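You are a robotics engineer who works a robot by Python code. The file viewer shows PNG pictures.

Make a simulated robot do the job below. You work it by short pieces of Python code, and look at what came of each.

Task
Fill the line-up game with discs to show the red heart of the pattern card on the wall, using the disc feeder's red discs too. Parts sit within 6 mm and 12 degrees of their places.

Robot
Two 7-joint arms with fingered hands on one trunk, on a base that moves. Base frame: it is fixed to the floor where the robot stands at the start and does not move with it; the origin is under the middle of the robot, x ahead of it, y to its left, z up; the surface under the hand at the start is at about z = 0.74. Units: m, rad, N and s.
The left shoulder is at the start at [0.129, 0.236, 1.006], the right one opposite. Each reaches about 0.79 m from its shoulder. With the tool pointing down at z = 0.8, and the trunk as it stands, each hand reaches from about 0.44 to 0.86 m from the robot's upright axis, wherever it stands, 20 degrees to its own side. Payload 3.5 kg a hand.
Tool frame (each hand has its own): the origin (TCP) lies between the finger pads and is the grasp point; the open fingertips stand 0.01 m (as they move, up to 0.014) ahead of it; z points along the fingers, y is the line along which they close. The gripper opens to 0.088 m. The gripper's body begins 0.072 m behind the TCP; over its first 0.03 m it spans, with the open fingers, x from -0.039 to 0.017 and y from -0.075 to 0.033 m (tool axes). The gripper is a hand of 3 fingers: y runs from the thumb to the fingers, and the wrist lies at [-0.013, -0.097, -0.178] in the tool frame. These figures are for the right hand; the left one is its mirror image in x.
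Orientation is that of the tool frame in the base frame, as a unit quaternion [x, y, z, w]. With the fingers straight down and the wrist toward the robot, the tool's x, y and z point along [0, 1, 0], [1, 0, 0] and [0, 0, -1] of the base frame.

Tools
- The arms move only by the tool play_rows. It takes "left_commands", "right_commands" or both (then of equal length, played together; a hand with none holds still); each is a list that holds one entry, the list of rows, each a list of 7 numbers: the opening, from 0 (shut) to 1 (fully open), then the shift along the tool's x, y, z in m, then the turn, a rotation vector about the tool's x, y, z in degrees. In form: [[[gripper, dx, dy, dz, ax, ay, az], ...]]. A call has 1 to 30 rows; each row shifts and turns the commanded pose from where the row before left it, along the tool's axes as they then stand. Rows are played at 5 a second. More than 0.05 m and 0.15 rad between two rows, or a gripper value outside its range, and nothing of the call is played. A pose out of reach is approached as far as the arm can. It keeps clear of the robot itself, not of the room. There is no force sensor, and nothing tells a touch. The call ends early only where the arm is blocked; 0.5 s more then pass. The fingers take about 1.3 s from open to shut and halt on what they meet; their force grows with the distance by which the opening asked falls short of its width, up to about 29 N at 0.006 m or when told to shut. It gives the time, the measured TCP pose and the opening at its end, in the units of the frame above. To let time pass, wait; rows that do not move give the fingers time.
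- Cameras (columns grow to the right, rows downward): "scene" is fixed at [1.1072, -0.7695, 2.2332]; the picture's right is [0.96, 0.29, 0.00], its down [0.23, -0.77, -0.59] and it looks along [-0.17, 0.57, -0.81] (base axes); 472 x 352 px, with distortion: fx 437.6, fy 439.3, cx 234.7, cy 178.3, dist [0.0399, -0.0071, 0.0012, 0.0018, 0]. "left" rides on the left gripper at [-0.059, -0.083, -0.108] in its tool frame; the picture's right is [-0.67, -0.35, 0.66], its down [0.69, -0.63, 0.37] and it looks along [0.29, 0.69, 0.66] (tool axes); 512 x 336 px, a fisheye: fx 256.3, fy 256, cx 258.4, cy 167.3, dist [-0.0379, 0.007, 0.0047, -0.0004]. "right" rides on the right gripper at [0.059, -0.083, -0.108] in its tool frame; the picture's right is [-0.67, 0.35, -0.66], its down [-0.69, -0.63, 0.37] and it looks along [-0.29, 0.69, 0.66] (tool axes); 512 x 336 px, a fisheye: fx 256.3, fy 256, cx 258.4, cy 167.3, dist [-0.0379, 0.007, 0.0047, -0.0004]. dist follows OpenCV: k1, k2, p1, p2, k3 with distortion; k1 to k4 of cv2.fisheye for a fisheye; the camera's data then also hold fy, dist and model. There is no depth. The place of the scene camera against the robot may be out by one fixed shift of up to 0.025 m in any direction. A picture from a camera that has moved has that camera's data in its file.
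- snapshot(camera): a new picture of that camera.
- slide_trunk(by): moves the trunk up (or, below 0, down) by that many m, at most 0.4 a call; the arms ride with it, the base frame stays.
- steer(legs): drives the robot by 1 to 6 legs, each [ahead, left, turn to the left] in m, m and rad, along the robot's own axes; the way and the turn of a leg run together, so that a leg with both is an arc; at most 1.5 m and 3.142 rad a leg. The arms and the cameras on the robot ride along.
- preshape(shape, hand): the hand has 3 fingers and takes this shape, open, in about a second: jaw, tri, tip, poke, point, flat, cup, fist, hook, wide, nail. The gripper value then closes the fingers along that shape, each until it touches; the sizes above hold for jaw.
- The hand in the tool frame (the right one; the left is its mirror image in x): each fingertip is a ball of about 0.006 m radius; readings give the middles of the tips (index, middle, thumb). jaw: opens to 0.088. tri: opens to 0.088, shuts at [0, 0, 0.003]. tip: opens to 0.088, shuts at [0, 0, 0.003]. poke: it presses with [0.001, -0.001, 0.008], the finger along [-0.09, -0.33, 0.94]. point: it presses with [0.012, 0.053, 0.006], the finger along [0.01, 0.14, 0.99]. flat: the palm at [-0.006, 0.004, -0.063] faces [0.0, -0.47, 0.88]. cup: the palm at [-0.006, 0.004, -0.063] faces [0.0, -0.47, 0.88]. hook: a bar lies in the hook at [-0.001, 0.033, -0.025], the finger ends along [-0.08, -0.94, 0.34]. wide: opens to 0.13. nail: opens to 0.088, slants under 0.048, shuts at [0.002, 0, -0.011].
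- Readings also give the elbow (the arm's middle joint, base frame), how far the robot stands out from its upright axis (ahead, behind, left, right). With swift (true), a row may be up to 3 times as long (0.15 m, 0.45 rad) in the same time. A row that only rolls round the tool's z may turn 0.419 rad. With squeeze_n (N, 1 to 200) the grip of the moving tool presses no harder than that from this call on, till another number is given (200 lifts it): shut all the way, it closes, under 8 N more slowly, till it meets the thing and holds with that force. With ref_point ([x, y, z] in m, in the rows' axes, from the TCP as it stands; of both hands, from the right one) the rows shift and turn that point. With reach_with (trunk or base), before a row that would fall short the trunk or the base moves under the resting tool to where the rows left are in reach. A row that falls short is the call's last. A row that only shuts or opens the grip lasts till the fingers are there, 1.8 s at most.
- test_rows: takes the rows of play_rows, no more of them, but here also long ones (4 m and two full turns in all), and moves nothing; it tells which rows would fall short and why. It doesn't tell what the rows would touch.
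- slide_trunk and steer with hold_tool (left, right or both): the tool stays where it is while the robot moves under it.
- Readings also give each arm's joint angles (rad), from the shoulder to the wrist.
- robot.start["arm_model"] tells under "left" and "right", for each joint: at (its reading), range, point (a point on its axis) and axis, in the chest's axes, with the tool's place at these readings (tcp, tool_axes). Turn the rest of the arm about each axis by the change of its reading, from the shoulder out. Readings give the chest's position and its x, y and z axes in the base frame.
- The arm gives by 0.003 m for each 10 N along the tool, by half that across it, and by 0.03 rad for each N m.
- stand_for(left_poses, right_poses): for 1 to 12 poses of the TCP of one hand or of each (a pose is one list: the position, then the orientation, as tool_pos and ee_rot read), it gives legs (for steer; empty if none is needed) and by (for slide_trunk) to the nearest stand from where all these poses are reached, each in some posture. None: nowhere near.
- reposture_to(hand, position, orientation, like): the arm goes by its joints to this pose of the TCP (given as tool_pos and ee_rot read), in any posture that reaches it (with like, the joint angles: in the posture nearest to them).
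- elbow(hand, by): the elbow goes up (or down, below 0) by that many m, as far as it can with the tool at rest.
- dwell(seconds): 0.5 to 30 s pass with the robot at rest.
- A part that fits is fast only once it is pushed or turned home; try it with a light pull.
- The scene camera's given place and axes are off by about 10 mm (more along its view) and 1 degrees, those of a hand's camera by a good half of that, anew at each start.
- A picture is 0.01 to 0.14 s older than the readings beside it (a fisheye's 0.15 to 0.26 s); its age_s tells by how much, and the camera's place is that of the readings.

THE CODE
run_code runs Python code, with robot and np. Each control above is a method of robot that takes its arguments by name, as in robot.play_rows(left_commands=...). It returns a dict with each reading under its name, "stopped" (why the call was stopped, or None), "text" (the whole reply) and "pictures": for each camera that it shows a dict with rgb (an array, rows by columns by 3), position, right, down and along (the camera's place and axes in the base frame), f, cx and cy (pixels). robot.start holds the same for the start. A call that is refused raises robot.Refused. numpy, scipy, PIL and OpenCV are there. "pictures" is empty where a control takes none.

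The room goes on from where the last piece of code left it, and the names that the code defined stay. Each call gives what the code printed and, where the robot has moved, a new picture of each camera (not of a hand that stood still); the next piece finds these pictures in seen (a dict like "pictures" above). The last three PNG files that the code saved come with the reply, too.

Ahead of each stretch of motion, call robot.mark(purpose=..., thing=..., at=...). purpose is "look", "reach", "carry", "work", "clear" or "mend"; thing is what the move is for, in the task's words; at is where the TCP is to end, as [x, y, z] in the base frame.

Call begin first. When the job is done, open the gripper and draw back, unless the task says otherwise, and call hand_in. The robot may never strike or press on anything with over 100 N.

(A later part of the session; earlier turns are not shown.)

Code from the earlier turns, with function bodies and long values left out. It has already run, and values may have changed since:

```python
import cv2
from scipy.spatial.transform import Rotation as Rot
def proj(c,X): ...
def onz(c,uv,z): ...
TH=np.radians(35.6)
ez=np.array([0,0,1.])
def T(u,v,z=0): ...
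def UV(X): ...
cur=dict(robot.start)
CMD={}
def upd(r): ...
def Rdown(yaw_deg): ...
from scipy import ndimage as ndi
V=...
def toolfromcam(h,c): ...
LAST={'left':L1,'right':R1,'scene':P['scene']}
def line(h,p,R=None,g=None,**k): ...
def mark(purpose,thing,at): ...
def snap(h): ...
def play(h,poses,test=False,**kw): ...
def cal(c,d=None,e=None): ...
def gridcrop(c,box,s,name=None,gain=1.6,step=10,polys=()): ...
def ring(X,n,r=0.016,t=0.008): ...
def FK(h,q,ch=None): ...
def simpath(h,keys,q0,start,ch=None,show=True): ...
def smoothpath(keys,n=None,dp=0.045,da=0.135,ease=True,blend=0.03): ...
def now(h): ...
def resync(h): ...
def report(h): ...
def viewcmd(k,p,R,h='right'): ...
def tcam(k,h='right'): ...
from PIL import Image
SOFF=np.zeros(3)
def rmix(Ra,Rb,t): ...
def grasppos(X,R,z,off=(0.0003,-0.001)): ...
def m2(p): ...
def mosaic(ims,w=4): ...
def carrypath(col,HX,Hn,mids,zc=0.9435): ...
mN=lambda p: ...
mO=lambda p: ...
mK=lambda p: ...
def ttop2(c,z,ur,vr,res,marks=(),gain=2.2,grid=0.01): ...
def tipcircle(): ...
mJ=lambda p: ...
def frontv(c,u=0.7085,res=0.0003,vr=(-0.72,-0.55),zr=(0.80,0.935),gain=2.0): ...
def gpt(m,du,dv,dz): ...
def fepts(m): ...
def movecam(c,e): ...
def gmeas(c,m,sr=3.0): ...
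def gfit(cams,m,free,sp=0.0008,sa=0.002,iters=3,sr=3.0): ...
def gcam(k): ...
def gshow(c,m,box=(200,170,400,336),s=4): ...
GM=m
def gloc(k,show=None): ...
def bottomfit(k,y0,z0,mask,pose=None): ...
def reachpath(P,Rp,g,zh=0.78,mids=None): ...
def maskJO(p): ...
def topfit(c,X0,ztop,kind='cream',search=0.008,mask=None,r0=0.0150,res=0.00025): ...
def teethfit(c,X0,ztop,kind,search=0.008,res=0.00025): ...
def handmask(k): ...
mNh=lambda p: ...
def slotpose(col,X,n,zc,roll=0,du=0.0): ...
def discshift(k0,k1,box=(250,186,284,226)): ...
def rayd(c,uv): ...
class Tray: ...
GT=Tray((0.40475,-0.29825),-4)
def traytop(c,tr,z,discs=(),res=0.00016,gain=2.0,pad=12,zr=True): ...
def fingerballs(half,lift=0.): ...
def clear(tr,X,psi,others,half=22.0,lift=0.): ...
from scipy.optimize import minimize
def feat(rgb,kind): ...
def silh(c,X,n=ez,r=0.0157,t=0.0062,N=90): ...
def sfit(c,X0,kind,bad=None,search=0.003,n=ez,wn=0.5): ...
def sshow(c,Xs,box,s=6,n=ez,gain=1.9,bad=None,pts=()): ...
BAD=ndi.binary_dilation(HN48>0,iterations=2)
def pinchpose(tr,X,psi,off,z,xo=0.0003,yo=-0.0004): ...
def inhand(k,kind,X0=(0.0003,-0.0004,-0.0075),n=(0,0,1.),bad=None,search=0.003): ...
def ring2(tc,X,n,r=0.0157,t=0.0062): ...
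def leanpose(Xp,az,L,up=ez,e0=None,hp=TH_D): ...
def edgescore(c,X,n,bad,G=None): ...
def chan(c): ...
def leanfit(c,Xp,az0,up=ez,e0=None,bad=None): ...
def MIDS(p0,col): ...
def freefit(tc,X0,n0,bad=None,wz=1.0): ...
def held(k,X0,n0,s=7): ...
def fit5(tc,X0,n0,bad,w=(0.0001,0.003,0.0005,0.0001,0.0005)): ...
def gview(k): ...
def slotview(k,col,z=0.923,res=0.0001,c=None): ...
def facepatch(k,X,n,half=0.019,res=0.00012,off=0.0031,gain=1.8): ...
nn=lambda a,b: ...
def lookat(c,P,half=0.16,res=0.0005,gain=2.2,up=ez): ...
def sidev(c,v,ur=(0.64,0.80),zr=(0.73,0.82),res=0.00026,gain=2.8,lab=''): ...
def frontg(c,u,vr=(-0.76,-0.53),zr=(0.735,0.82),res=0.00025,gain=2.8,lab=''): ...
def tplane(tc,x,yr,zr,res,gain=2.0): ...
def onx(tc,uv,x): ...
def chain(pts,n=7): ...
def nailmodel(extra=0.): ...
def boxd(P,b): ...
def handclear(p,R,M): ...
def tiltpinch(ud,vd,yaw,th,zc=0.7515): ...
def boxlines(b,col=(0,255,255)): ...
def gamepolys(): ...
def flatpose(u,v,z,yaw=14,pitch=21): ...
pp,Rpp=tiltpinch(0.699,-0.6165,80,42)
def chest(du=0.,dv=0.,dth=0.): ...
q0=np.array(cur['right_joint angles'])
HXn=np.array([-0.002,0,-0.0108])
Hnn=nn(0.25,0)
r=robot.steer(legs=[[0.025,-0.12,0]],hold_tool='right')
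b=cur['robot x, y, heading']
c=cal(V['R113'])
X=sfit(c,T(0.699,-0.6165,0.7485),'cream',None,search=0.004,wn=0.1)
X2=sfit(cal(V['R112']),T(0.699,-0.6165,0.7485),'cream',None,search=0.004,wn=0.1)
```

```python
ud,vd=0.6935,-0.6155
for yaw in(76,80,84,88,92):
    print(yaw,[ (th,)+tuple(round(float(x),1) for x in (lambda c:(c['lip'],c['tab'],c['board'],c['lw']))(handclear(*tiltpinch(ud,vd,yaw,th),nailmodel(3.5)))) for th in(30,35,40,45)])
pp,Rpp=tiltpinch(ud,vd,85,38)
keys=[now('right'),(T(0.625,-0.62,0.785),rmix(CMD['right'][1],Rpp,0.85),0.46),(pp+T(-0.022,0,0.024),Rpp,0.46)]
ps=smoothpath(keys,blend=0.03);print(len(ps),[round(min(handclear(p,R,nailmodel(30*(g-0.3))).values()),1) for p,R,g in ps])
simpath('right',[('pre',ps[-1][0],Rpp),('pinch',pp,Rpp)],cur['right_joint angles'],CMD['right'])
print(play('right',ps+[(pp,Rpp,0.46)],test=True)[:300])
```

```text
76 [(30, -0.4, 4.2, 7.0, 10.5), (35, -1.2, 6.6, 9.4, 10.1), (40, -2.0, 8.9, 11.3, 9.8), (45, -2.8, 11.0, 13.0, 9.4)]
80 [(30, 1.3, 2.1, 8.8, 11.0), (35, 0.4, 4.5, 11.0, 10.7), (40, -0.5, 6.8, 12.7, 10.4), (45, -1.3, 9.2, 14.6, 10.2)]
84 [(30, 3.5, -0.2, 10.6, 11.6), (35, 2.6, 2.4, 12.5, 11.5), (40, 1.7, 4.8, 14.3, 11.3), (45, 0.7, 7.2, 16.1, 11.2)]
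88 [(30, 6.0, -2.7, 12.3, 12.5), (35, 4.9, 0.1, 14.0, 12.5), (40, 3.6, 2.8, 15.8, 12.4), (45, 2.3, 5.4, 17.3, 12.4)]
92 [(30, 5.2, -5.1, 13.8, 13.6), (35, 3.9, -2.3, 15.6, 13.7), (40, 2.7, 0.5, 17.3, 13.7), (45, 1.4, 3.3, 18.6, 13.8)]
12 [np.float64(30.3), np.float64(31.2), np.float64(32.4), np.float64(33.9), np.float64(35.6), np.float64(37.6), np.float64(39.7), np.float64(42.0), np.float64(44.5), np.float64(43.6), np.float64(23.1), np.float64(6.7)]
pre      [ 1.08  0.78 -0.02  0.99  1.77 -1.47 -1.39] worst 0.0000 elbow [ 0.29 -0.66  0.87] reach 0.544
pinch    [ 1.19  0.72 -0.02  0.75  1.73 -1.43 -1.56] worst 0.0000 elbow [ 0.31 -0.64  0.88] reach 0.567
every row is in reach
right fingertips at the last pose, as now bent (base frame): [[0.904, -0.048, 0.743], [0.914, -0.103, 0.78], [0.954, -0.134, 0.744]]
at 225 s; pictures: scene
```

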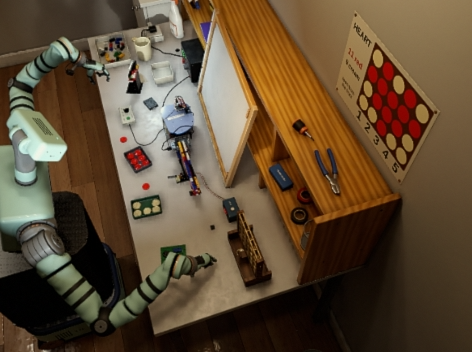

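```python
Image.fromarray(np.hstack([ttop2(cal(V[k]),0.7432,(0.44,0.53),(-0.63,-0.55),0.00016,gain=1.8) for k in('R112','R113')])).save('b.png')
mark('mend','cream disc in the game tray',pp)
r=play('right',ps+[ps[-1]]*2);V['R114']=LAST['right'];print(cur['right_fingertips'])
c=cal(V['R114']);c2=viewcmd('R114',*CMD['right'])
pl=gamepolys()+list(ring(T(ud,vd,0.7485),ez,r=0.0157,t=0.0062));uv=proj(c2,T(ud,vd,0.755))[0].astype(int)
Image.fromarray(gridcrop(c2,(uv[0]-80,uv[1]-80,uv[0]+80,uv[1]+80),6,None,2.4,step=0,polys=pl)).save('a.png')
```

```text
right cmd [ 0.6789 -0.6151  0.7677] cam [-1.  -2.3 -2.2] rd [ 0.3  0.2 -0.1] deg [-0.13  0.33  0.  ] open 0.0411 q [ 1.08  0.79 -0.01  1.    1.77 -1.49 -1.37] elb [ 0.29 -0.67  0.87] t 228.3
[[0.0007, 0.0269, -0.01], [-0.0078, -0.003, -0.0393], [-0.0002, -0.0266, -0.0114]]
at 228 s; pictures: scene, right, b.png, a.png
```

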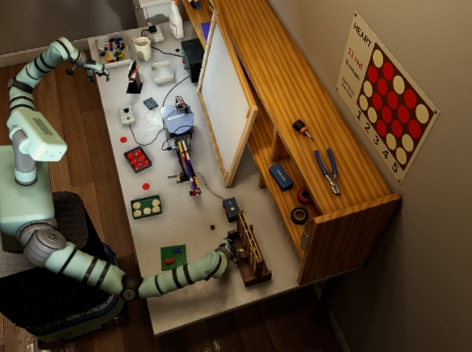

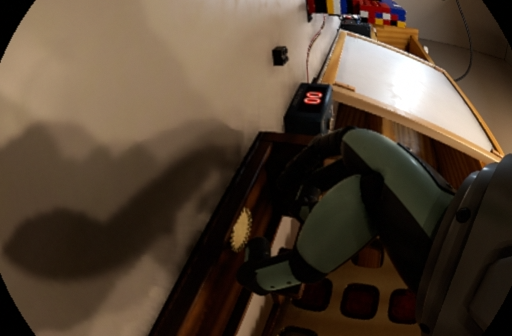

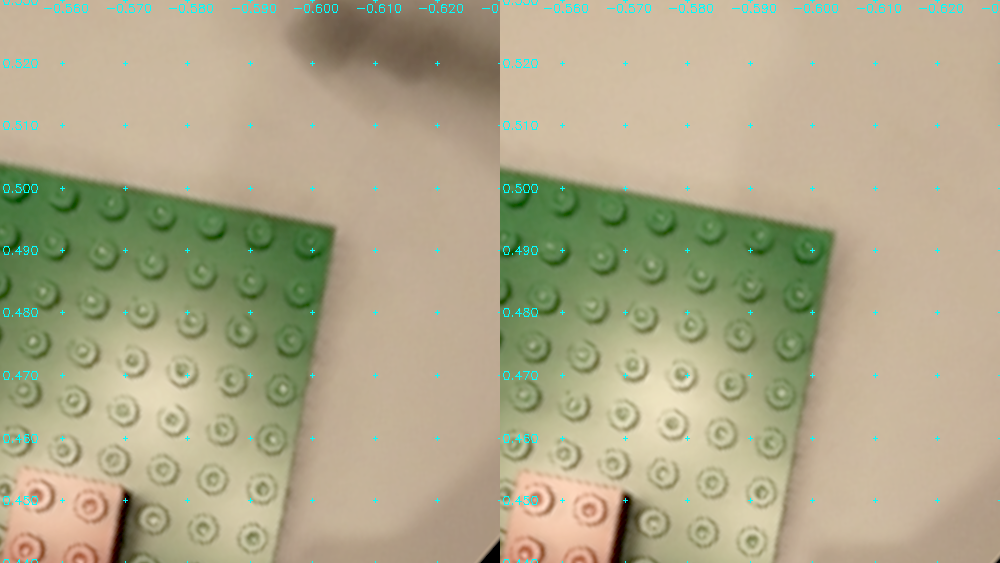

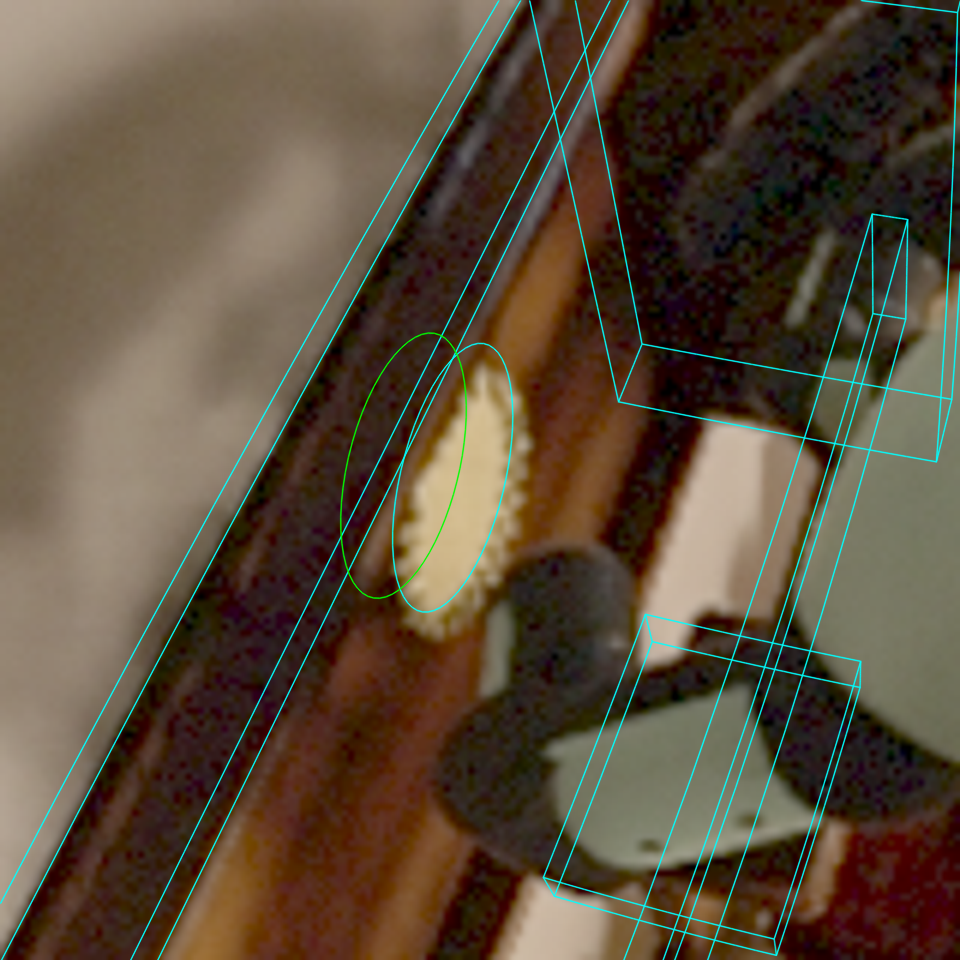

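```python
P114=CMD['right'];vd=-0.6178
p1,R1=tiltpinch(0.6915,vd,85,38,0.7565);mark('mend','cream disc in the game tray',p1)
ps=line('right',p1,R1,n=3)+[(p1,R1,0.46)]*2
r=play('right',ps);V['R115']=LAST['right'];P115=CMD['right'];print(cur['right_fingertips'])
def topscore(c,X,bad,F,r=0.0152):
    an=np.linspace(0,2*np.pi,90,endpoint=False);rad=np.c_[np.cos(an),np.sin(an),0*an];Pq=X+r*rad
    q=proj(c,Pq);tg=proj(c,Pq+1e-4*np.cross(ez,rad))-q;nr=np.c_[tg[:,1],-tg[:,0]];nr/=np.linalg.norm(nr,axis=1)[:,None];nr*=np.sign(np.einsum('ij,ij->i',nr,q-q.mean(0)))[:,None]
    g=lambda s,F:ndi.map_coordinates(F,(q+s*nr)[:,::-1].T,order=1,mode='nearest');w=(1-np.maximum(g(1,bad),g(-1,bad)))*np.linalg.norm(tg,axis=1);w/=w.sum()
    return np.sum(w*(g(-1,F)-g(1,F)))
cs=[viewcmd('R114',*P114),viewcmd('R115',*P115)];Fs=[ndi.gaussian_filter(np.sqrt(c['rgb'][...,1].astype(float)),0.7) for c in cs]
BT=np.zeros((336,512));BT[236:,246:]=1
f=lambda x:-sum(topscore(c,T(*(x/1000)),BT,F) for c,F in zip(cs,Fs))
x0=np.array(min((f(np.array([u,v,z])),u,v,z) for u in np.arange(688,704,2.) for v in np.arange(-623,-610,2.) for z in np.arange(749,756,1.))[1:])
x=minimize(f,x0,method='Nelder-Mead',options=dict(initial_simplex=x0+np.vstack([np.zeros(3),np.eye(3)]))).x;print(np.round(x,1))
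ims=[]
for c in cs:
    uv=proj(c,T(*(x/1000)))[0].astype(int);ims.append(gridcrop(c,(uv[0]-50,uv[1]-60,uv[0]+60,uv[1]+60),7,None,2.4,step=0,polys=list(ring(T(*(x/1000))-0.0031*ez,ez,r=0.0157,t=0.0062))[:1]+boxlines((670,674.5,-738,-554,740,754),(255,0,255))))
Image.fromarray(np.hstack(ims)).save('a.png')
```

```text
right cmd [ 0.6989 -0.6174  0.7487] cam [-0.4 -0.6 -0.9] rd [ 0.3  1.1 -0.5] deg [-0.08  0.32 -0.11] open 0.0412 q [ 1.17  0.74 -0.02  0.79  1.74 -1.45 -1.52] elb [ 0.31 -0.65  0.88] t 229.5
[[0.0007, 0.0269, -0.01], [-0.0078, -0.003, -0.0393], [0.0014, -0.0265, -0.0118]]
[ 695.4 -618.   754. ]
at 230 s; pictures: scene, right, a.png
```

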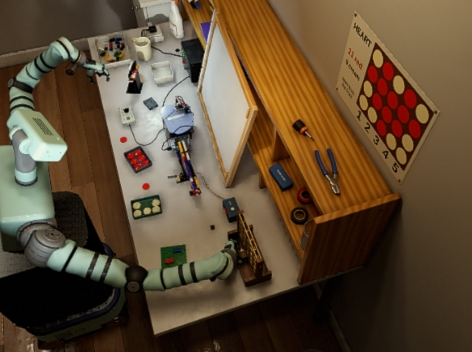

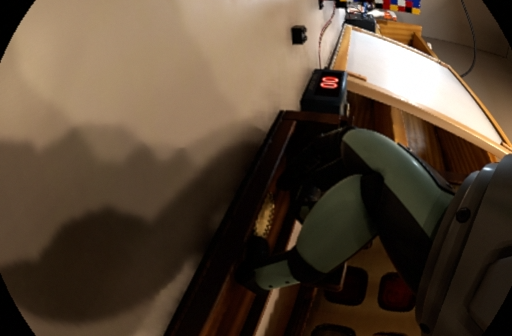

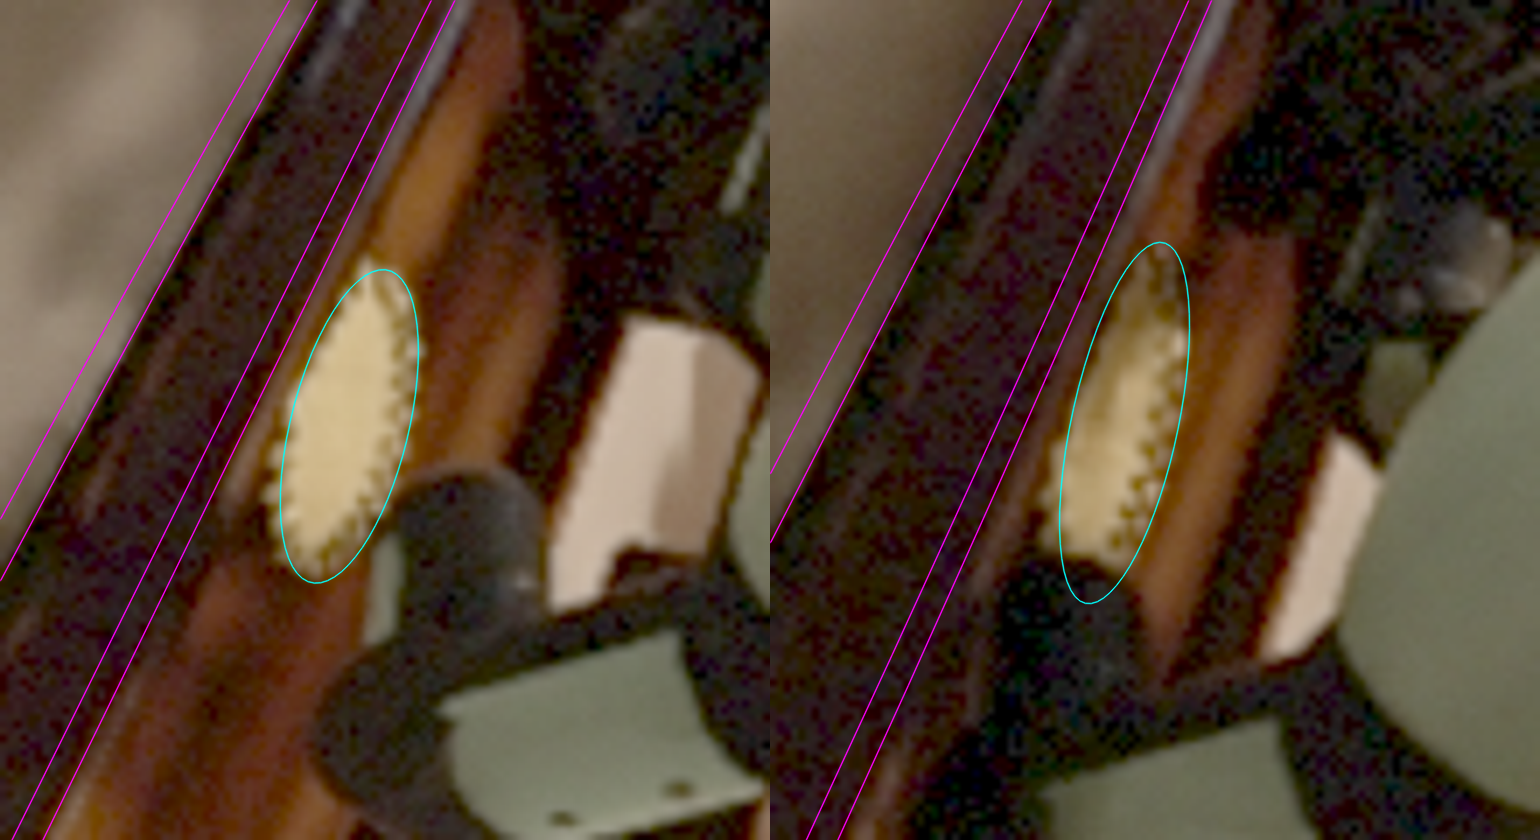

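```python
p1,R1=tiltpinch(0.6933,-0.618,85,38,0.7503);mark('mend','cream disc in the game tray',p1)
r=play('right',line('right',p1,R1,n=2)+[(p1,R1,0.46)]);V['R116']=LAST['right'];print(cur['right_fingertips'])
r=play('right',[(p1,R1,0)]*3,squeeze_n=9);V['R117']=LAST['right'];print(cur['right_fingertips'])
ims=[]
for k in('R116','R117'):
    f=np.array(cur['right_fingertips']);up_=R1.inv().apply(ez);Xt=(f[0]+f[2])/2-0.002*up_
    ims.append(gridcrop(tcam(k),(220,160,320,270),7,None,2.6,step=0,polys=list(ring(Xt,up_,r=0.0157,t=0.0062))[:1]))
Image.fromarray(np.hstack(ims)).save('a.png')
```

```text
right cmd [ 0.7007 -0.6176  0.7425] cam [ 0.8 -1.8 -0.4] rd [0.6 0.  1.4] deg [-0.19  0.17 -0.18] open 0.041 q [ 1.18  0.73 -0.02  0.76  1.73 -1.44 -1.54] elb [ 0.31 -0.65  0.88] t 230.3
[[0.0007, 0.0269, -0.01], [-0.0078, -0.003, -0.0393], [0.0004, -0.0273, -0.0118]]
right cmd [ 0.7007 -0.6176  0.7425] cam [ 0.  -0.4  0.3] rd [0.7 0.1 1.9] deg [-0.09  0.36 -0.03] open 0.0269 q [ 1.18  0.73 -0.01  0.76  1.73 -1.44 -1.55] elb [ 0.31 -0.64  0.88] t 231.4
[[0.001, 0.0178, -0.0104], [-0.0081, -0.0034, -0.0403], [0.0013, -0.0216, -0.0107]]
at 231 s; pictures: scene, right, a.png
```

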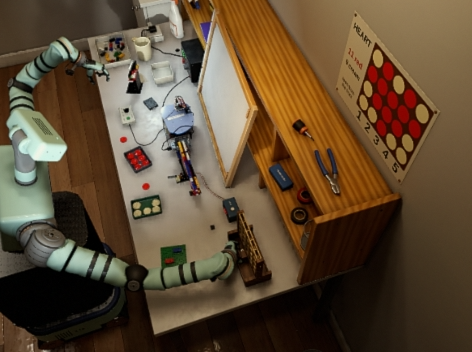

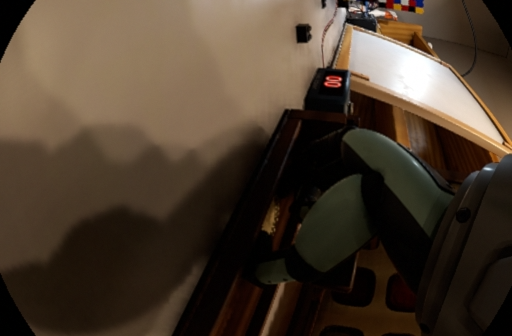

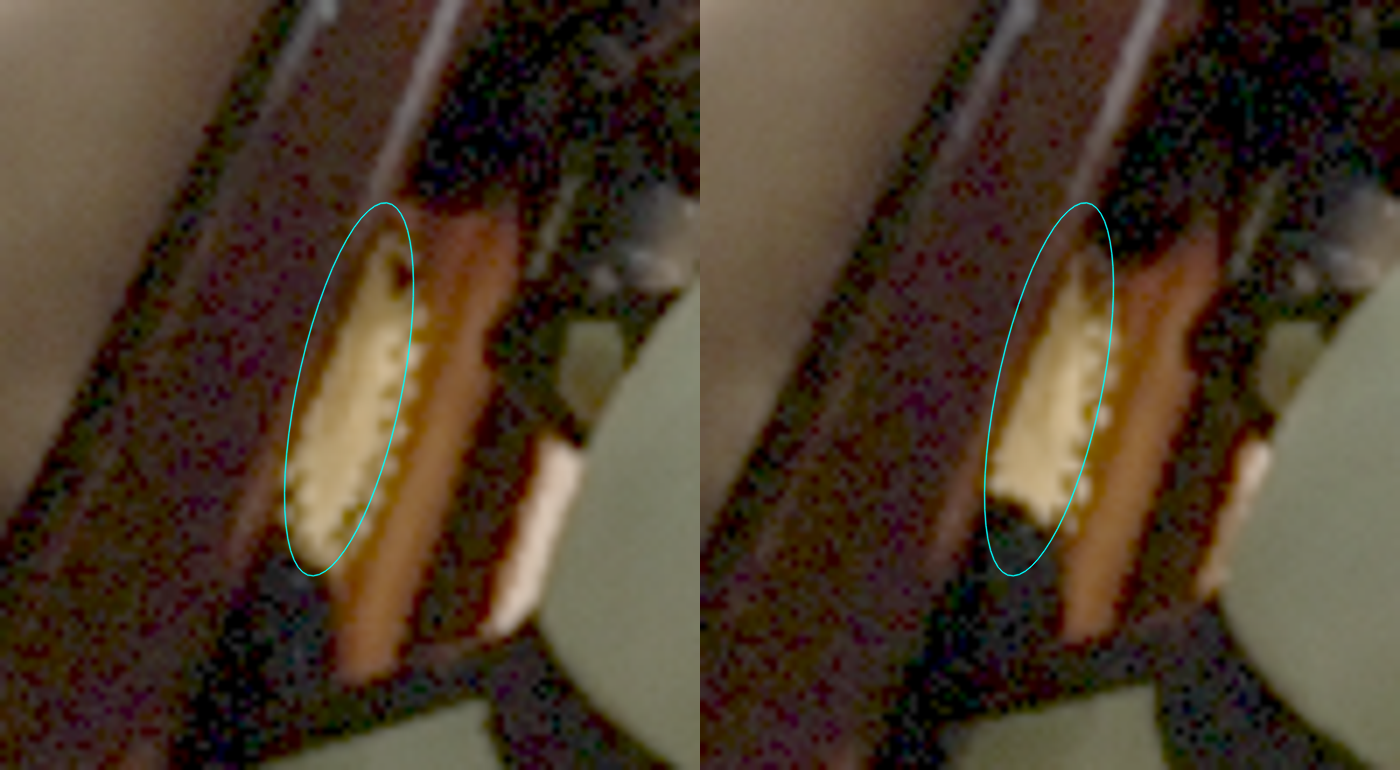

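```python
way=[(0.6933,-0.618,0.7548,84,38),(0.692,-0.618,0.7605,79,39),(0.689,-0.618,0.765,74,39),(0.676,-0.618,0.7675,71,39),(0.654,-0.617,0.767,68,38)]
ps=[tiltpinch(u,v,y,t,z)+(0,) for u,v,z,y,t in way];print([round(handclear(p,R,nailmodel(0))['tab'],1) for p,R,_ in ps])
way2=[(0.635,-0.616,0.765,65,38),(0.60,-0.614,0.762,59,38),(0.56,-0.611,0.760,52,38),(0.525,-0.609,0.758,45,38),(0.502,-0.608,0.757,41,38),(0.4962,-0.6078,0.755,40,38),(0.4962,-0.6078,0.752,40,38)]
ps2=[tiltpinch(u,v,y,t,z)+(0,) for u,v,z,y,t in way2]
print(play('right',ps+ps2,test=True)[:60])
mark('mend','cream disc out of the game tray',ps2[-1][0])
r=play('right',ps,squeeze_n=7);V['R118']=LAST['right'];print(cur['right_fingertips'])
if 0.0235<cur['right_opening']<0.031:
    r=play('right',ps2+[(ps2[-1][0],ps2[-1][1],0.48)]*2);V['R119']=LAST['right']
Image.fromarray(np.hstack([gridcrop(V[k],(200,140,340,290),5,None,2.0,step=0) for k in('R118','R119') if k in V])).save('a.png')
```

```text
[np.float64(1.9), np.float64(2.4), np.float64(4.7), np.float64(11.4), np.float64(28.8)]
every row is in reach
right fingertips at the last pose, as 
right cmd [ 0.6612 -0.6188  0.7592] cam [-0.2 -0.6 -0.8] rd [1.2 1.4 0.5] deg [-0.24  0.13  0.03] open 0.026 q [ 0.91  0.82 -0.05  1.33  1.47 -1.26 -0.98] elb [ 0.25 -0.68  0.84] t 233.1
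[[0.001, 0.0178, -0.0104], [-0.0079, -0.0016, -0.0469], [0.0, -0.0212, -0.0108]]
right cmd [ 0.5017 -0.6128  0.7442] cam [-2.3  0.9 -2.4] rd [-1.4  0.7  0.4] deg [-0.12  0.41 -0.13] open 0.0421 q [ 0.4   0.79  0.05  2.15  0.92 -1.49 -0.  ] elb [ 0.13 -0.71  0.78] t 235.6
at 236 s; pictures: scene, right, a.png
```

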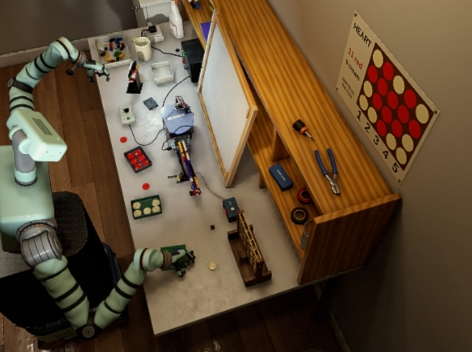

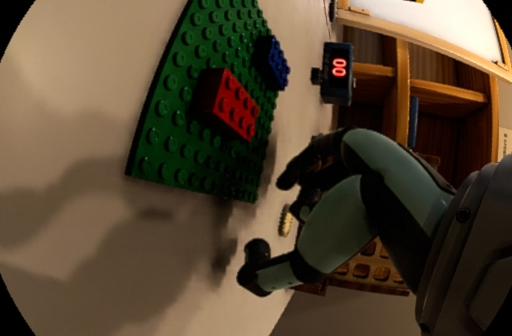

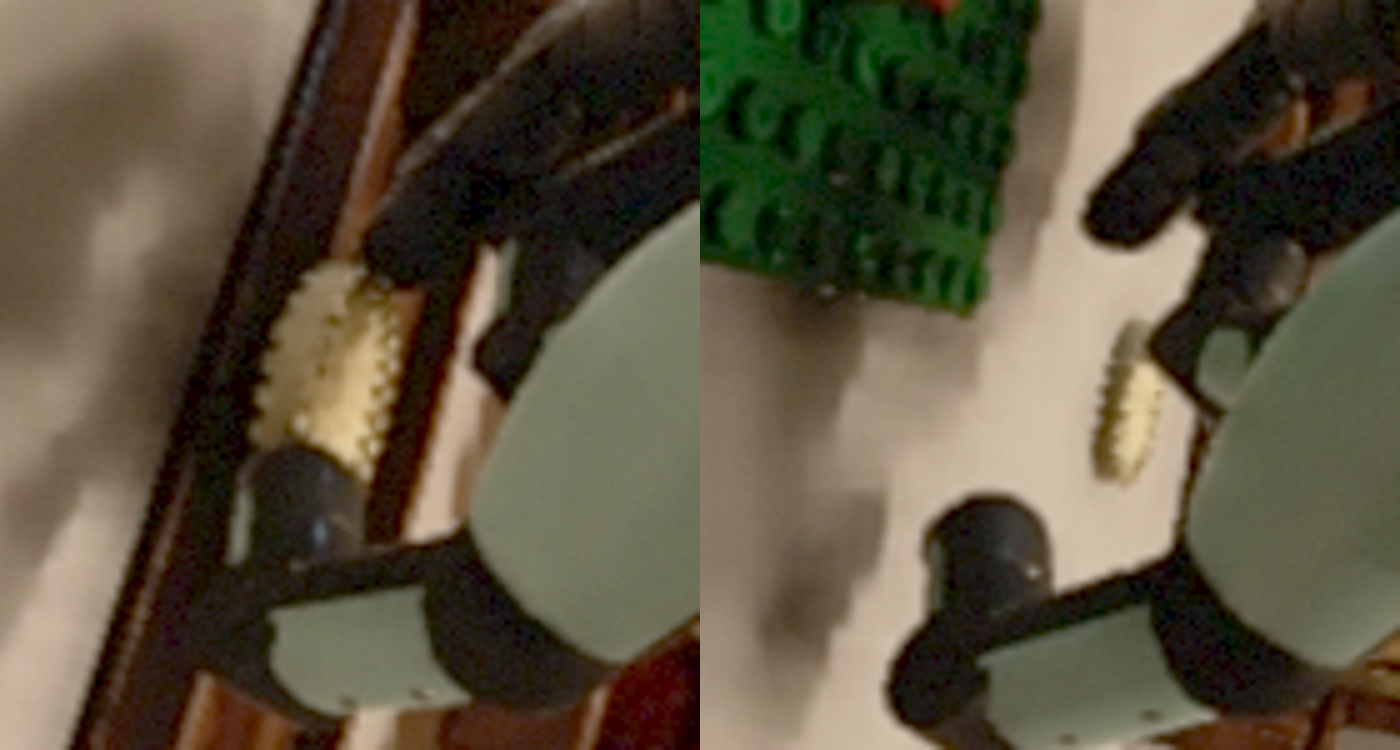

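```python
c=viewcmd('R119',*CMD['right']);X0=onz(c,(285.5,220.5),0.7445)[0];print(np.round(UV(X0),3))
s=robot.snapshot(camera='scene')['pictures']['scene'];print(np.round(UV(onz(s,(212.5,266),0.746)[0]),3),SOFF,np.round(UV(onz(s,(146,186),0.746)[0]),3))
```

```text
[ 0.576 -0.629  0.744]
[ 0.599 -0.591  0.746] [0.0024 0.     0.    ] [ 0.444 -0.16   0.746]
at 236 s; pictures: none, as the robot has not moved
```

```python
Rp=Rdown(35);Xd=T(0.582,-0.630,0.7432);ph=grasppos(Xd,Rp,0.752,(0.0008,-0.0004))
mark('mend','cream disc on the table',ph)
p0,R0,_=now('right')
ps=smoothpath([now('right'),(p0+T(0.02,-0.005,0.016),rmix(R0,Rp,0.35),0.48),(ph+0.008*ez,Rp,0.48),(ph,Rp,0.48)],dp=0.03,da=0.12,blend=0.015);ps+=[ps[-1]]*2
r=play('right',ps);V['R120']=LAST['right'];print(cur['right_fingertips'])
def look(k,X0,kind,search=0.006,name='a.png',wn=1.0,z=0.7432,box=None):
    c=viewcmd(k,*CMD['right']);X=sfit(c,np.array([X0[0],X0[1],z]),kind,BAD,search=search,wn=wn);print(k,'disc (cmd frame)',np.round(UV(X),4))
    uv=proj(c,X)[0].astype(int);im=sshow(c,[X],box or (uv[0]-45,uv[1]-45,uv[0]+45,uv[1]+45),5)
    if name: Image.fromarray(im).save(name)
    return X
Xd=look('R120',Xd,'creamT',0.008)
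```

```text
right cmd [ 0.5828 -0.6304  0.752 ] cam [-1.1 -0.8 -0.5] rd [-0.5  0.4  1.1] deg [-0.08  0.16 -0.1 ] open 0.0421 q [ 0.85  0.86  0.05  1.41  1.62 -1.69  0.03] elb [ 0.23 -0.7   0.84] t 237.5
[[0.0005, 0.0277, -0.01], [-0.0084, -0.0029, -0.0399], [0.0005, -0.0267, -0.0125]]
R120 disc (cmd frame) [ 0.584  -0.6306  0.7432]
at 237 s; pictures: scene, right, a.png
```

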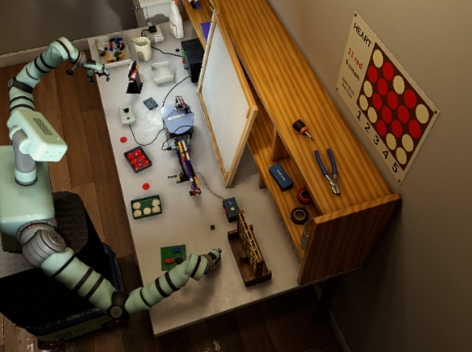

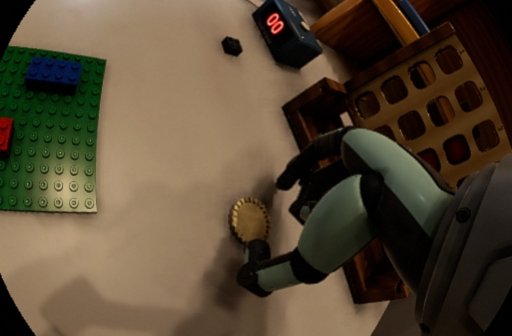

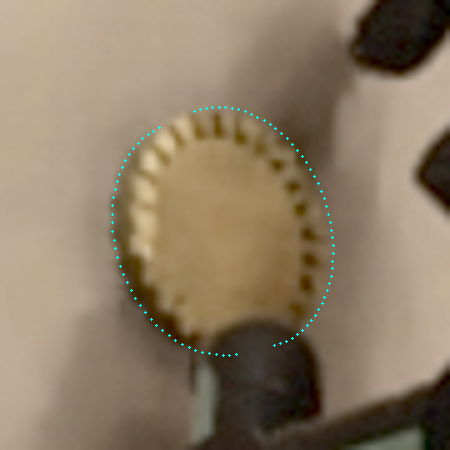

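```python
c=viewcmd('R120',*CMD['right']);PCN=onz(c,(96.7,211.7),0.7432)[0];print(np.round(UV(PCN),4))
pg=grasppos(Xd,Rp,0.7338,(0.0010,-0.0004));mark('mend','cream disc on the table',pg)
r=play('right',[(pg+0.008*ez,Rp,0.48),(pg+0.002*ez,Rp,0.48),(pg,Rp,0.48),(pg,Rp,0),(pg,Rp,0)],squeeze_n=9);V['R121']=LAST['right'];print(cur['right_fingertips'])
if 0.0245<cur['right_opening']<0.031:
    Xs_=PCN-Rp.apply([0.0045,0,0]);ps_=grasppos(Xs_,Rp,0.7410,(0.0012,-0.0004));d=(pg-ps_)*[1,1,0];d/=np.linalg.norm(d);L=np.linalg.norm((pg-ps_)[:2])
    at=lambda s,z:(ps_*[1,1,0]+d*s+z*ez,Rp,0)
    pl=ps_-Rp.apply([0.0008,0,0]);pl[2]=0.7354
    ps=[at(L-0.002,0.7378),at(L*0.8,0.7385),at(L*0.55,0.739),at(0.028,0.7415),at(0.012,0.7445),at(0.001,0.744),at(0,0.7410),(ps_,Rp,0.47),(pl,Rp,0.47),(pl,Rp,0.47),(pl,Rp,0.47)]
    mark('carry','cream disc, onto the plate corner for a deeper grip',ps_)
    r=play('right',ps,squeeze_n=6);V['R122']=LAST['right'];print(cur['right_fingertips'])
    tc=tcam('R122');X,n_=fit5(tc,(0.0,-0.0004,-0.0105),(0.18,0,0.98),ndi.binary_erosion(BAD,iterations=2),w=(0.0001,0.0003,0.003,0.0005,0.002));print(np.round(X*1000,1),np.round(n_,2))
    Image.fromarray(gridcrop(tc,(210,160,310,260),8,None,1.9,step=0,polys=list(ring(X,n_,r=0.0157,t=0.0062)))).save('a.png')
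```

```text
[ 0.4936 -0.6041  0.7432]
right cmd [ 0.5849 -0.6312  0.7338] cam [-0.9 -0.7 -0.7] rd [-0.8 -0.2  1.8] deg [-0.2   0.09 -0.03] open 0.0269 q [ 0.84  0.83  0.05  1.38  1.59 -1.65 -0.02] elb [ 0.23 -0.69  0.83] t 240.0
[[0.0005, 0.0189, -0.0114], [-0.0067, -0.0032, -0.0459], [0.0009, -0.0208, -0.0105]]
right cmd [ 0.4976 -0.6091  0.7354] cam [-0.6 -0.3 -0.6] rd [-0.   1.2  1.1] deg [-0.24  0.02 -0.07] open 0.0418 q [ 0.54  0.88  0.14  1.82  1.63 -1.68  0.2 ] elb [ 0.16 -0.72  0.81] t 243.1
[[0.0003, 0.0269, -0.0109], [-0.0071, -0.003, -0.0389], [0.0006, -0.0284, -0.0109]]
[  3.5  -1.7 -10.1] [0.19 0.03 0.98]
at 243 s; pictures: scene, right, a.png
```

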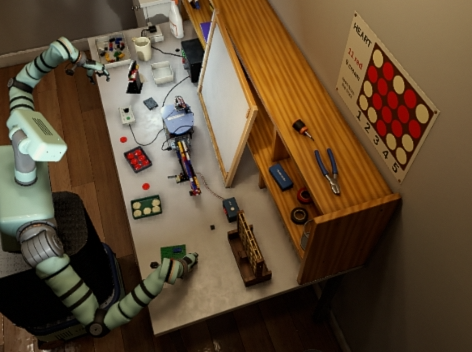

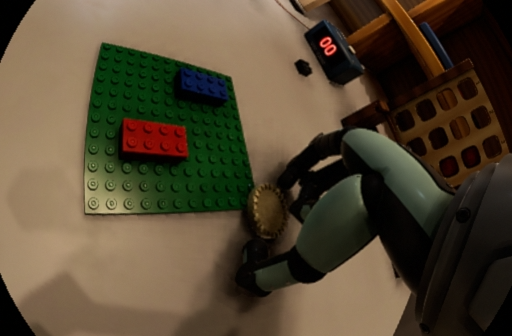

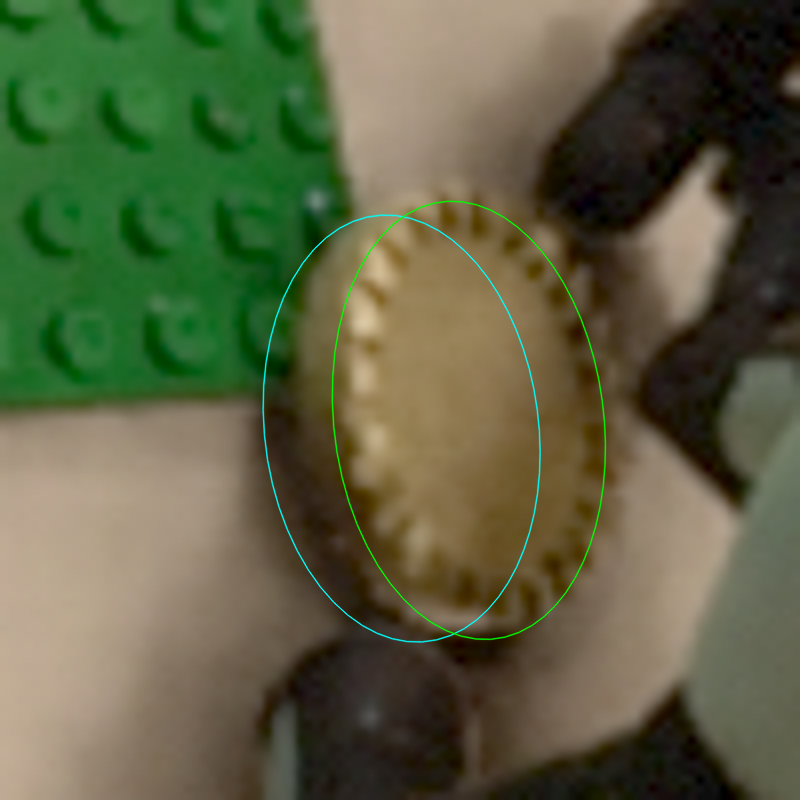

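```python
AN=np.linspace(0,2*np.pi,192,endpoint=False)
def ringsamp(c,F,X,n,rs,off=0.0028):
    sg=np.sign((np.array(c['position'])-X)@n);a=np.cross(n,[0.05,0.99,0.1]);a/=np.linalg.norm(a);b=np.cross(n,a)
    rad=np.outer(np.cos(AN),a)+np.outer(np.sin(AN),b);Pq=(X+sg*n*off+rs[:,None,None]*rad[None]).reshape(-1,3);q=proj(c,Pq)
    return [ndi.map_coordinates(f,q[:,::-1].T,order=1,mode='nearest').reshape(len(rs),-1) for f in F]
def lum(c,kind):
    im=c['rgb'].astype(np.float32);L=np.log((im[...,0]+0.6*im[...,1] if kind=='red' else im[...,0]+im[...,1]+0.5*im[...,2])+25)
    return cv2.GaussianBlur(L,(0,0),0.45)
rs=np.arange(0.010,0.018,0.0005)
for k,cc,X_,n__,kind in[('R120',viewcmd('R120',ph,Rp),Xd,ez,'cream'),('R98',tcam('R98'),np.array([1.6,-0.4,-10.8])/1000,nn(0.26,-0.04),'cream'),('R98r',tcam('R98'),np.array([25.9,-4.1,-6.8])/1000,nn(0,0),'red')]:
    S,=ringsamp(cc,[lum(cc,kind)],X_,n__,rs);Fq=np.abs(np.fft.rfft(S,axis=1))/96
    print(k,'harm',np.round(Fq[6:11,18:32].mean(0),3),'\n  radial',np.round(Fq[:,24],3))
```

```text
R120 harm [0.024 0.018 0.025 0.031 0.042 0.053 0.075 0.034 0.021 0.018 0.014 0.004
 0.011 0.01 ] 
  radial [0.004 0.004 0.006 0.004 0.007 0.022 0.044 0.061 0.082 0.093 0.092 0.074
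 0.044 0.016 0.023 0.03 ]
R98 harm [0.02  0.022 0.034 0.04  0.012 0.062 0.026 0.031 0.02  0.019 0.007 0.018
 0.011 0.007] 
  radial [0.002 0.007 0.014 0.017 0.013 0.007 0.01  0.022 0.025 0.036 0.04  0.028
 0.01  0.005 0.014 0.02 ]
R98r harm [0.016 0.016 0.021 0.026 0.018 0.025 0.059 0.038 0.034 0.013 0.007 0.008
 0.009 0.007] 
  radial [0.002 0.004 0.011 0.013 0.015 0.01  0.017 0.034 0.059 0.085 0.1   0.095
 0.062 0.012 0.024 0.033]
at 243 s; pictures: none, as the robot has not moved
```

```python
RS=np.arange(0.0115,0.0171,0.0007)
BADT=np.zeros((336,512),np.float32);cv2.fillPoly(BADT,[np.array([(244,262),(246,232),(253,224),(266,224),(274,232),(276,246),(300,243),(294,215),(291,206),(298,196),(284,199),(274,196),(272,186),(282,168),(340,150),(340,280)],np.int32)],1)
BADO=np.zeros((336,512),np.float32);cv2.fillPoly(BADO,[np.array([(240,275),(241,244),(249,236),(263,236),(270,243),(272,256),(296,246),(292,215),(288,206),(298,192),(284,193),(275,187),(275,177),(287,158),(340,140),(340,290)],np.int32)],1)
KERN=np.zeros(97);KERN[19:30]=np.hanning(13)[1:-1]
WR=np.exp(-((RS-0.0147)/0.0011)**2);WR=WR-WR.mean()*0.8
def teethscore(c,L,bad,X,n):
    S,Bd=ringsamp(c,[L,bad],X,n,RS);Z=np.fft.ifft(np.c_[np.fft.rfft(S,axis=1)*KERN,np.zeros((len(RS),95))],axis=1)*2
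    w=1-Bd.max(0);e=np.sqrt(np.abs(Z)+0.01)
    return float(((WR@e)*w).sum()/(w.sum()+20))
def tfit(c,X0,n0,kind,bad,sig=(3,1,1,2,1),span=(3,1,1,1.5,0),we=0.5,frame=np.eye(3)):
    """sig/span: x,y,z in mm, tilt in 0.05 rad"""
    L=lum(c,kind);bad=bad.astype(np.float32);n0=np.array(n0,float)/np.linalg.norm(n0);sig=np.array(sig,float)
    im=cv2.GaussianBlur(c['rgb'].astype(np.float32),(0,0),0.6)+6;s=im.sum(2);G=[0.12*np.log(s),1.8*(im[...,0]-im[...,1])/s,3*(im[...,1]-im[...,2])/s]
    def pose(p): n=n0+(p[3]*frame[0]+p[4]*frame[1])/20;return np.array(X0)+p[:3]@frame/1000,n/np.linalg.norm(n)
    f=lambda p:-teethscore(c,L,bad,*pose(p))-we*edgescore(c,*pose(p),bad,G)+0.004*np.sum((p/sig)**2)
    import itertools
    gs=[np.arange(-a,a+1e-6,1.0 if i<3 else max(a,1)) for i,a in enumerate(span)];best=None
    for x0 in sorted((f(np.array(x)),)+x for x in itertools.product(*gs))[:2]:
        x0=np.array(x0[1:]);s_=minimize(f,x0,method='Nelder-Mead',options=dict(initial_simplex=x0+np.vstack([np.zeros(5),np.diag(np.minimum(0.5,sig))]),xatol=0.04,fatol=1e-5,maxiter=500))
        if best is None or s_.fun<best.fun: best=s_
    return pose(best.x)+(-best.fun,)
def tshow(c,X,n,s=6,half=42,lab=''):
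    uv=proj(c,X)[0].astype(int);im=gridcrop(c,(uv[0]-half,uv[1]-half,uv[0]+half,uv[1]+half),s,None,1.9,step=0,polys=list(ring(X,n,r=0.0157,t=0.0058))).copy();cv2.putText(im,lab,(3,14),0,0.45,(0,255,255),1);return im
ims=[]
for k,X0,n0,bd in[('R122',(1,-0.4,-10.5),(0.18,0,1),BADO),('R98',(1,-0.4,-10.8),(0.26,-0.04,1),BADO),('R100',(1,-0.4,-10.8),(0.26,-0.04,1),BADT),('R101',(2,-0.4,-10.8),(0.26,-0.04,1),BADT),('R102',(2,-0.4,-10.8),(0.26,-0.04,1),BADT),('R83',(-1,-0.4,-10.6),(0.18,0,1),BADT),('R85',(-1,-0.4,-10.8),(0.18,0,1),BADT),('R86',(-2,-0.4,-10.8),(0.18,0,1),BADT)]:
    tc=tcam(k);X,n_,sc=tfit(tc,np.array(X0)/1000,n0,'cream',bd,sig=(5,3,0.7,2,1));print(k,np.round(X*1000,1),np.round(n_,2),round(sc,3));ims.append(tshow(tc,X,n_,5,lab=k))
Image.fromarray(mosaic(ims,4)).save('a.png')
```

```text
R122 [ 2.8 -0.7 -9.8] [ 0.18 -0.01  0.98] 0.467
R98 [  2.1  -0.9 -10.5] [ 0.29 -0.02  0.96] 0.37
R100 [  2.6  -0.8 -10.5] [ 0.29 -0.05  0.96] 0.402
R101 [  3.6  -0.6 -10.9] [ 0.22 -0.07  0.97] 0.49
R102 [  4.    1.2 -10.4] [ 0.23 -0.03  0.97] 0.53
R83 [ -1.8   0.8 -10.4] [ 0.16 -0.01  0.99] 0.431
R85 [ -2.1  -0.2 -10.8] [ 0.18 -0.01  0.98] 0.406
R86 [ -4.    1.5 -10.8] [0.16 0.02 0.99] 0.449
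at 243 s; pictures: a.png
```

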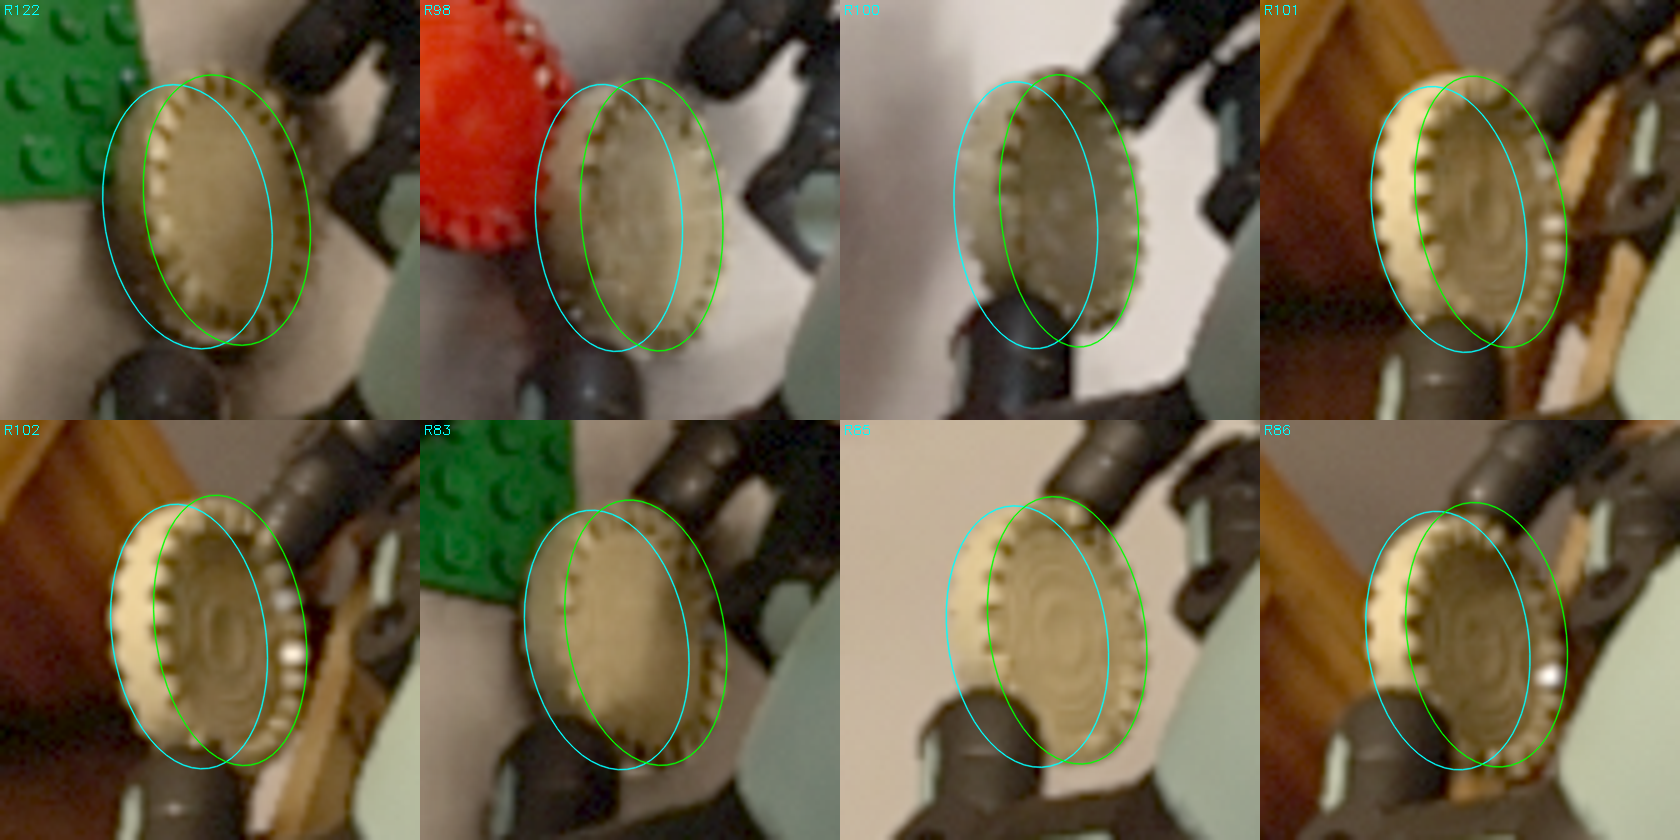

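```python
TRK=np.array([-0.0008,0.0012,-0.0005])
def ucol(col): return GM['uc']-GM['yaw']*GM['pv']*(col-3),GM['v0']-GM['pv']*(col-3)
def slotcheck(k,col,kind,X0,n0):
    tc=tcam(k);f=np.array(cur['right_fingertips']);tm=(f[0]+f[2])/2
    X,n,sc=tfit(tc,np.array([X0[0],-0.0002,tm[2]+0.0004-(X0[0]-tm[0])*n0[0]]),n0,kind,BADT,sig=(6,1.5,0.4,1.2,0.8),span=(4,1,0,1,0))
    c=gcam(k);mm,E_,N,med,sd=gfit([c],GM,[],iters=3,sp=0.0012);p,R=toolfromcam('right',V[k]);p=p+E_[0,:3];R=Rot.from_rotvec(E_[0,3:])*R
    dn=np.cross(n,[0,1,0]);dn/=np.linalg.norm(dn);uc,vc=ucol(col);o=np.array([uc,vc,GM['zt']])
    bot=(UV(p+R.apply(X+0.0157*dn))-o)*1000;tip=(UV(p+R.apply(tm))-o)*1000
    print(k,'disc',np.round(X*1000,1),np.round(n,2),'tips',np.round(f[[0,2]]*1000,1).tolist(),'| vs slot: bottom',np.round(bot,1),'tips',np.round(tip,1),'n',np.round(UV(R.apply(n)),2),'tcp-cmd',np.round(UV(p-CMD['right'][0])*1000,1),N[0])
    im=np.hstack([cv2.resize(tshow(tc,X,n,4),(336,336)),cv2.resize(slotview(k,col,c=movecam(c,E_[0])),None,fx=1.2,fy=1.2)])
    return X,n,bot,tip,im
def tocol(col,mids,HX,Hn,zb=0.006):
    ps,p1,R1=carrypath(col,HX,Hn,mids,GM['zt']+0.0157+zb);return ps[:-1],p1,R1
p,R=CMD['right'];p2=p+R.apply([0.0034,-0.0003,0])+0.0002*ez
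mark('reach','cream disc, deeper grip',p2)
r=play('right',[(p2+0.0006*ez,R,0.47),(p2,R,0.47),(p2,R,0),(p2,R,0)],squeeze_n=6);V['R123']=LAST['right']
tc=tcam('R123');HX,Hn,sc=tfit(tc,np.array([-1,-0.4,-10.3])/1000,(0.18,0,1),'cream',BADT,sig=(5,3,0.7,1.5,1));print(np.round(HX*1000,1),np.round(Hn,2),cur['right_fingertips'])
ims=[cv2.resize(tshow(tc,HX,Hn,4),(336,336))]
if 0.0245<cur['right_opening']<0.031 and -0.0026<HX[0]<0.0004:
    Hn=nn(0.18,-0.01);HX=np.array([HX[0]-0.0008,-0.0002,-0.0104])
    ps,p1,R1=tocol(2,[(p2*[1,1,0]+0.772*ez,0.0),(T(0.535,-0.61,0.86),0.42),(T(0.625,-0.607,0.958),0.92)],HX,Hn)
    mark('carry','cream disc to column 2',p1)
    r=play('right',ps+[ps[-1]]);V['R124']=LAST['right'];X,n_,bot,tip,im=slotcheck('R124',2,'cream',HX,Hn);ims.append(im)
Image.fromarray(np.hstack(ims)).save('a.png')
```

```text
right cmd [ 0.4954 -0.6065  0.7356] cam [ 0.5 -0.7  0.6] rd [ 0.8 -0.3  1.6] deg [-0.16  0.01 -0.07] open 0.0276 q [ 0.53  0.88  0.14  1.83  1.63 -1.68  0.21] elb [ 0.16 -0.72  0.81] t 244.9
[-0.1 -1.1 -9.8] [0.19 0.01 0.98] [[0.0021, 0.0198, -0.0116], [-0.0076, -0.004, -0.0432], [0.0009, -0.0204, -0.0121]]
right cmd [ 0.729  -0.6075  0.9433] cam [-0.8 -0.6 -2. ] rd [-0.9  0.5 -1. ] deg [-0.03  0.26  0.15] open 0.0262 q [ 1.14  0.23  0.24  1.45 -0.41 -1.23  2.42] elb [ 0.31 -0.52  0.81] t 250.1
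R124 disc [-0.8 -0.6 -9.7] [ 0.16 -0.03  0.99] tips [[0.7, 18.4, -10.3], [1.5, -21.7, -10.8]] | vs slot: bottom [0.1 1.4 4.3] tips [-0.   2.4 22. ] n [ 1.    0.02 -0.02] tcp-cmd [ 0.3 -0.2 -1.2] 26
at 250 s; pictures: scene, right, a.png
```

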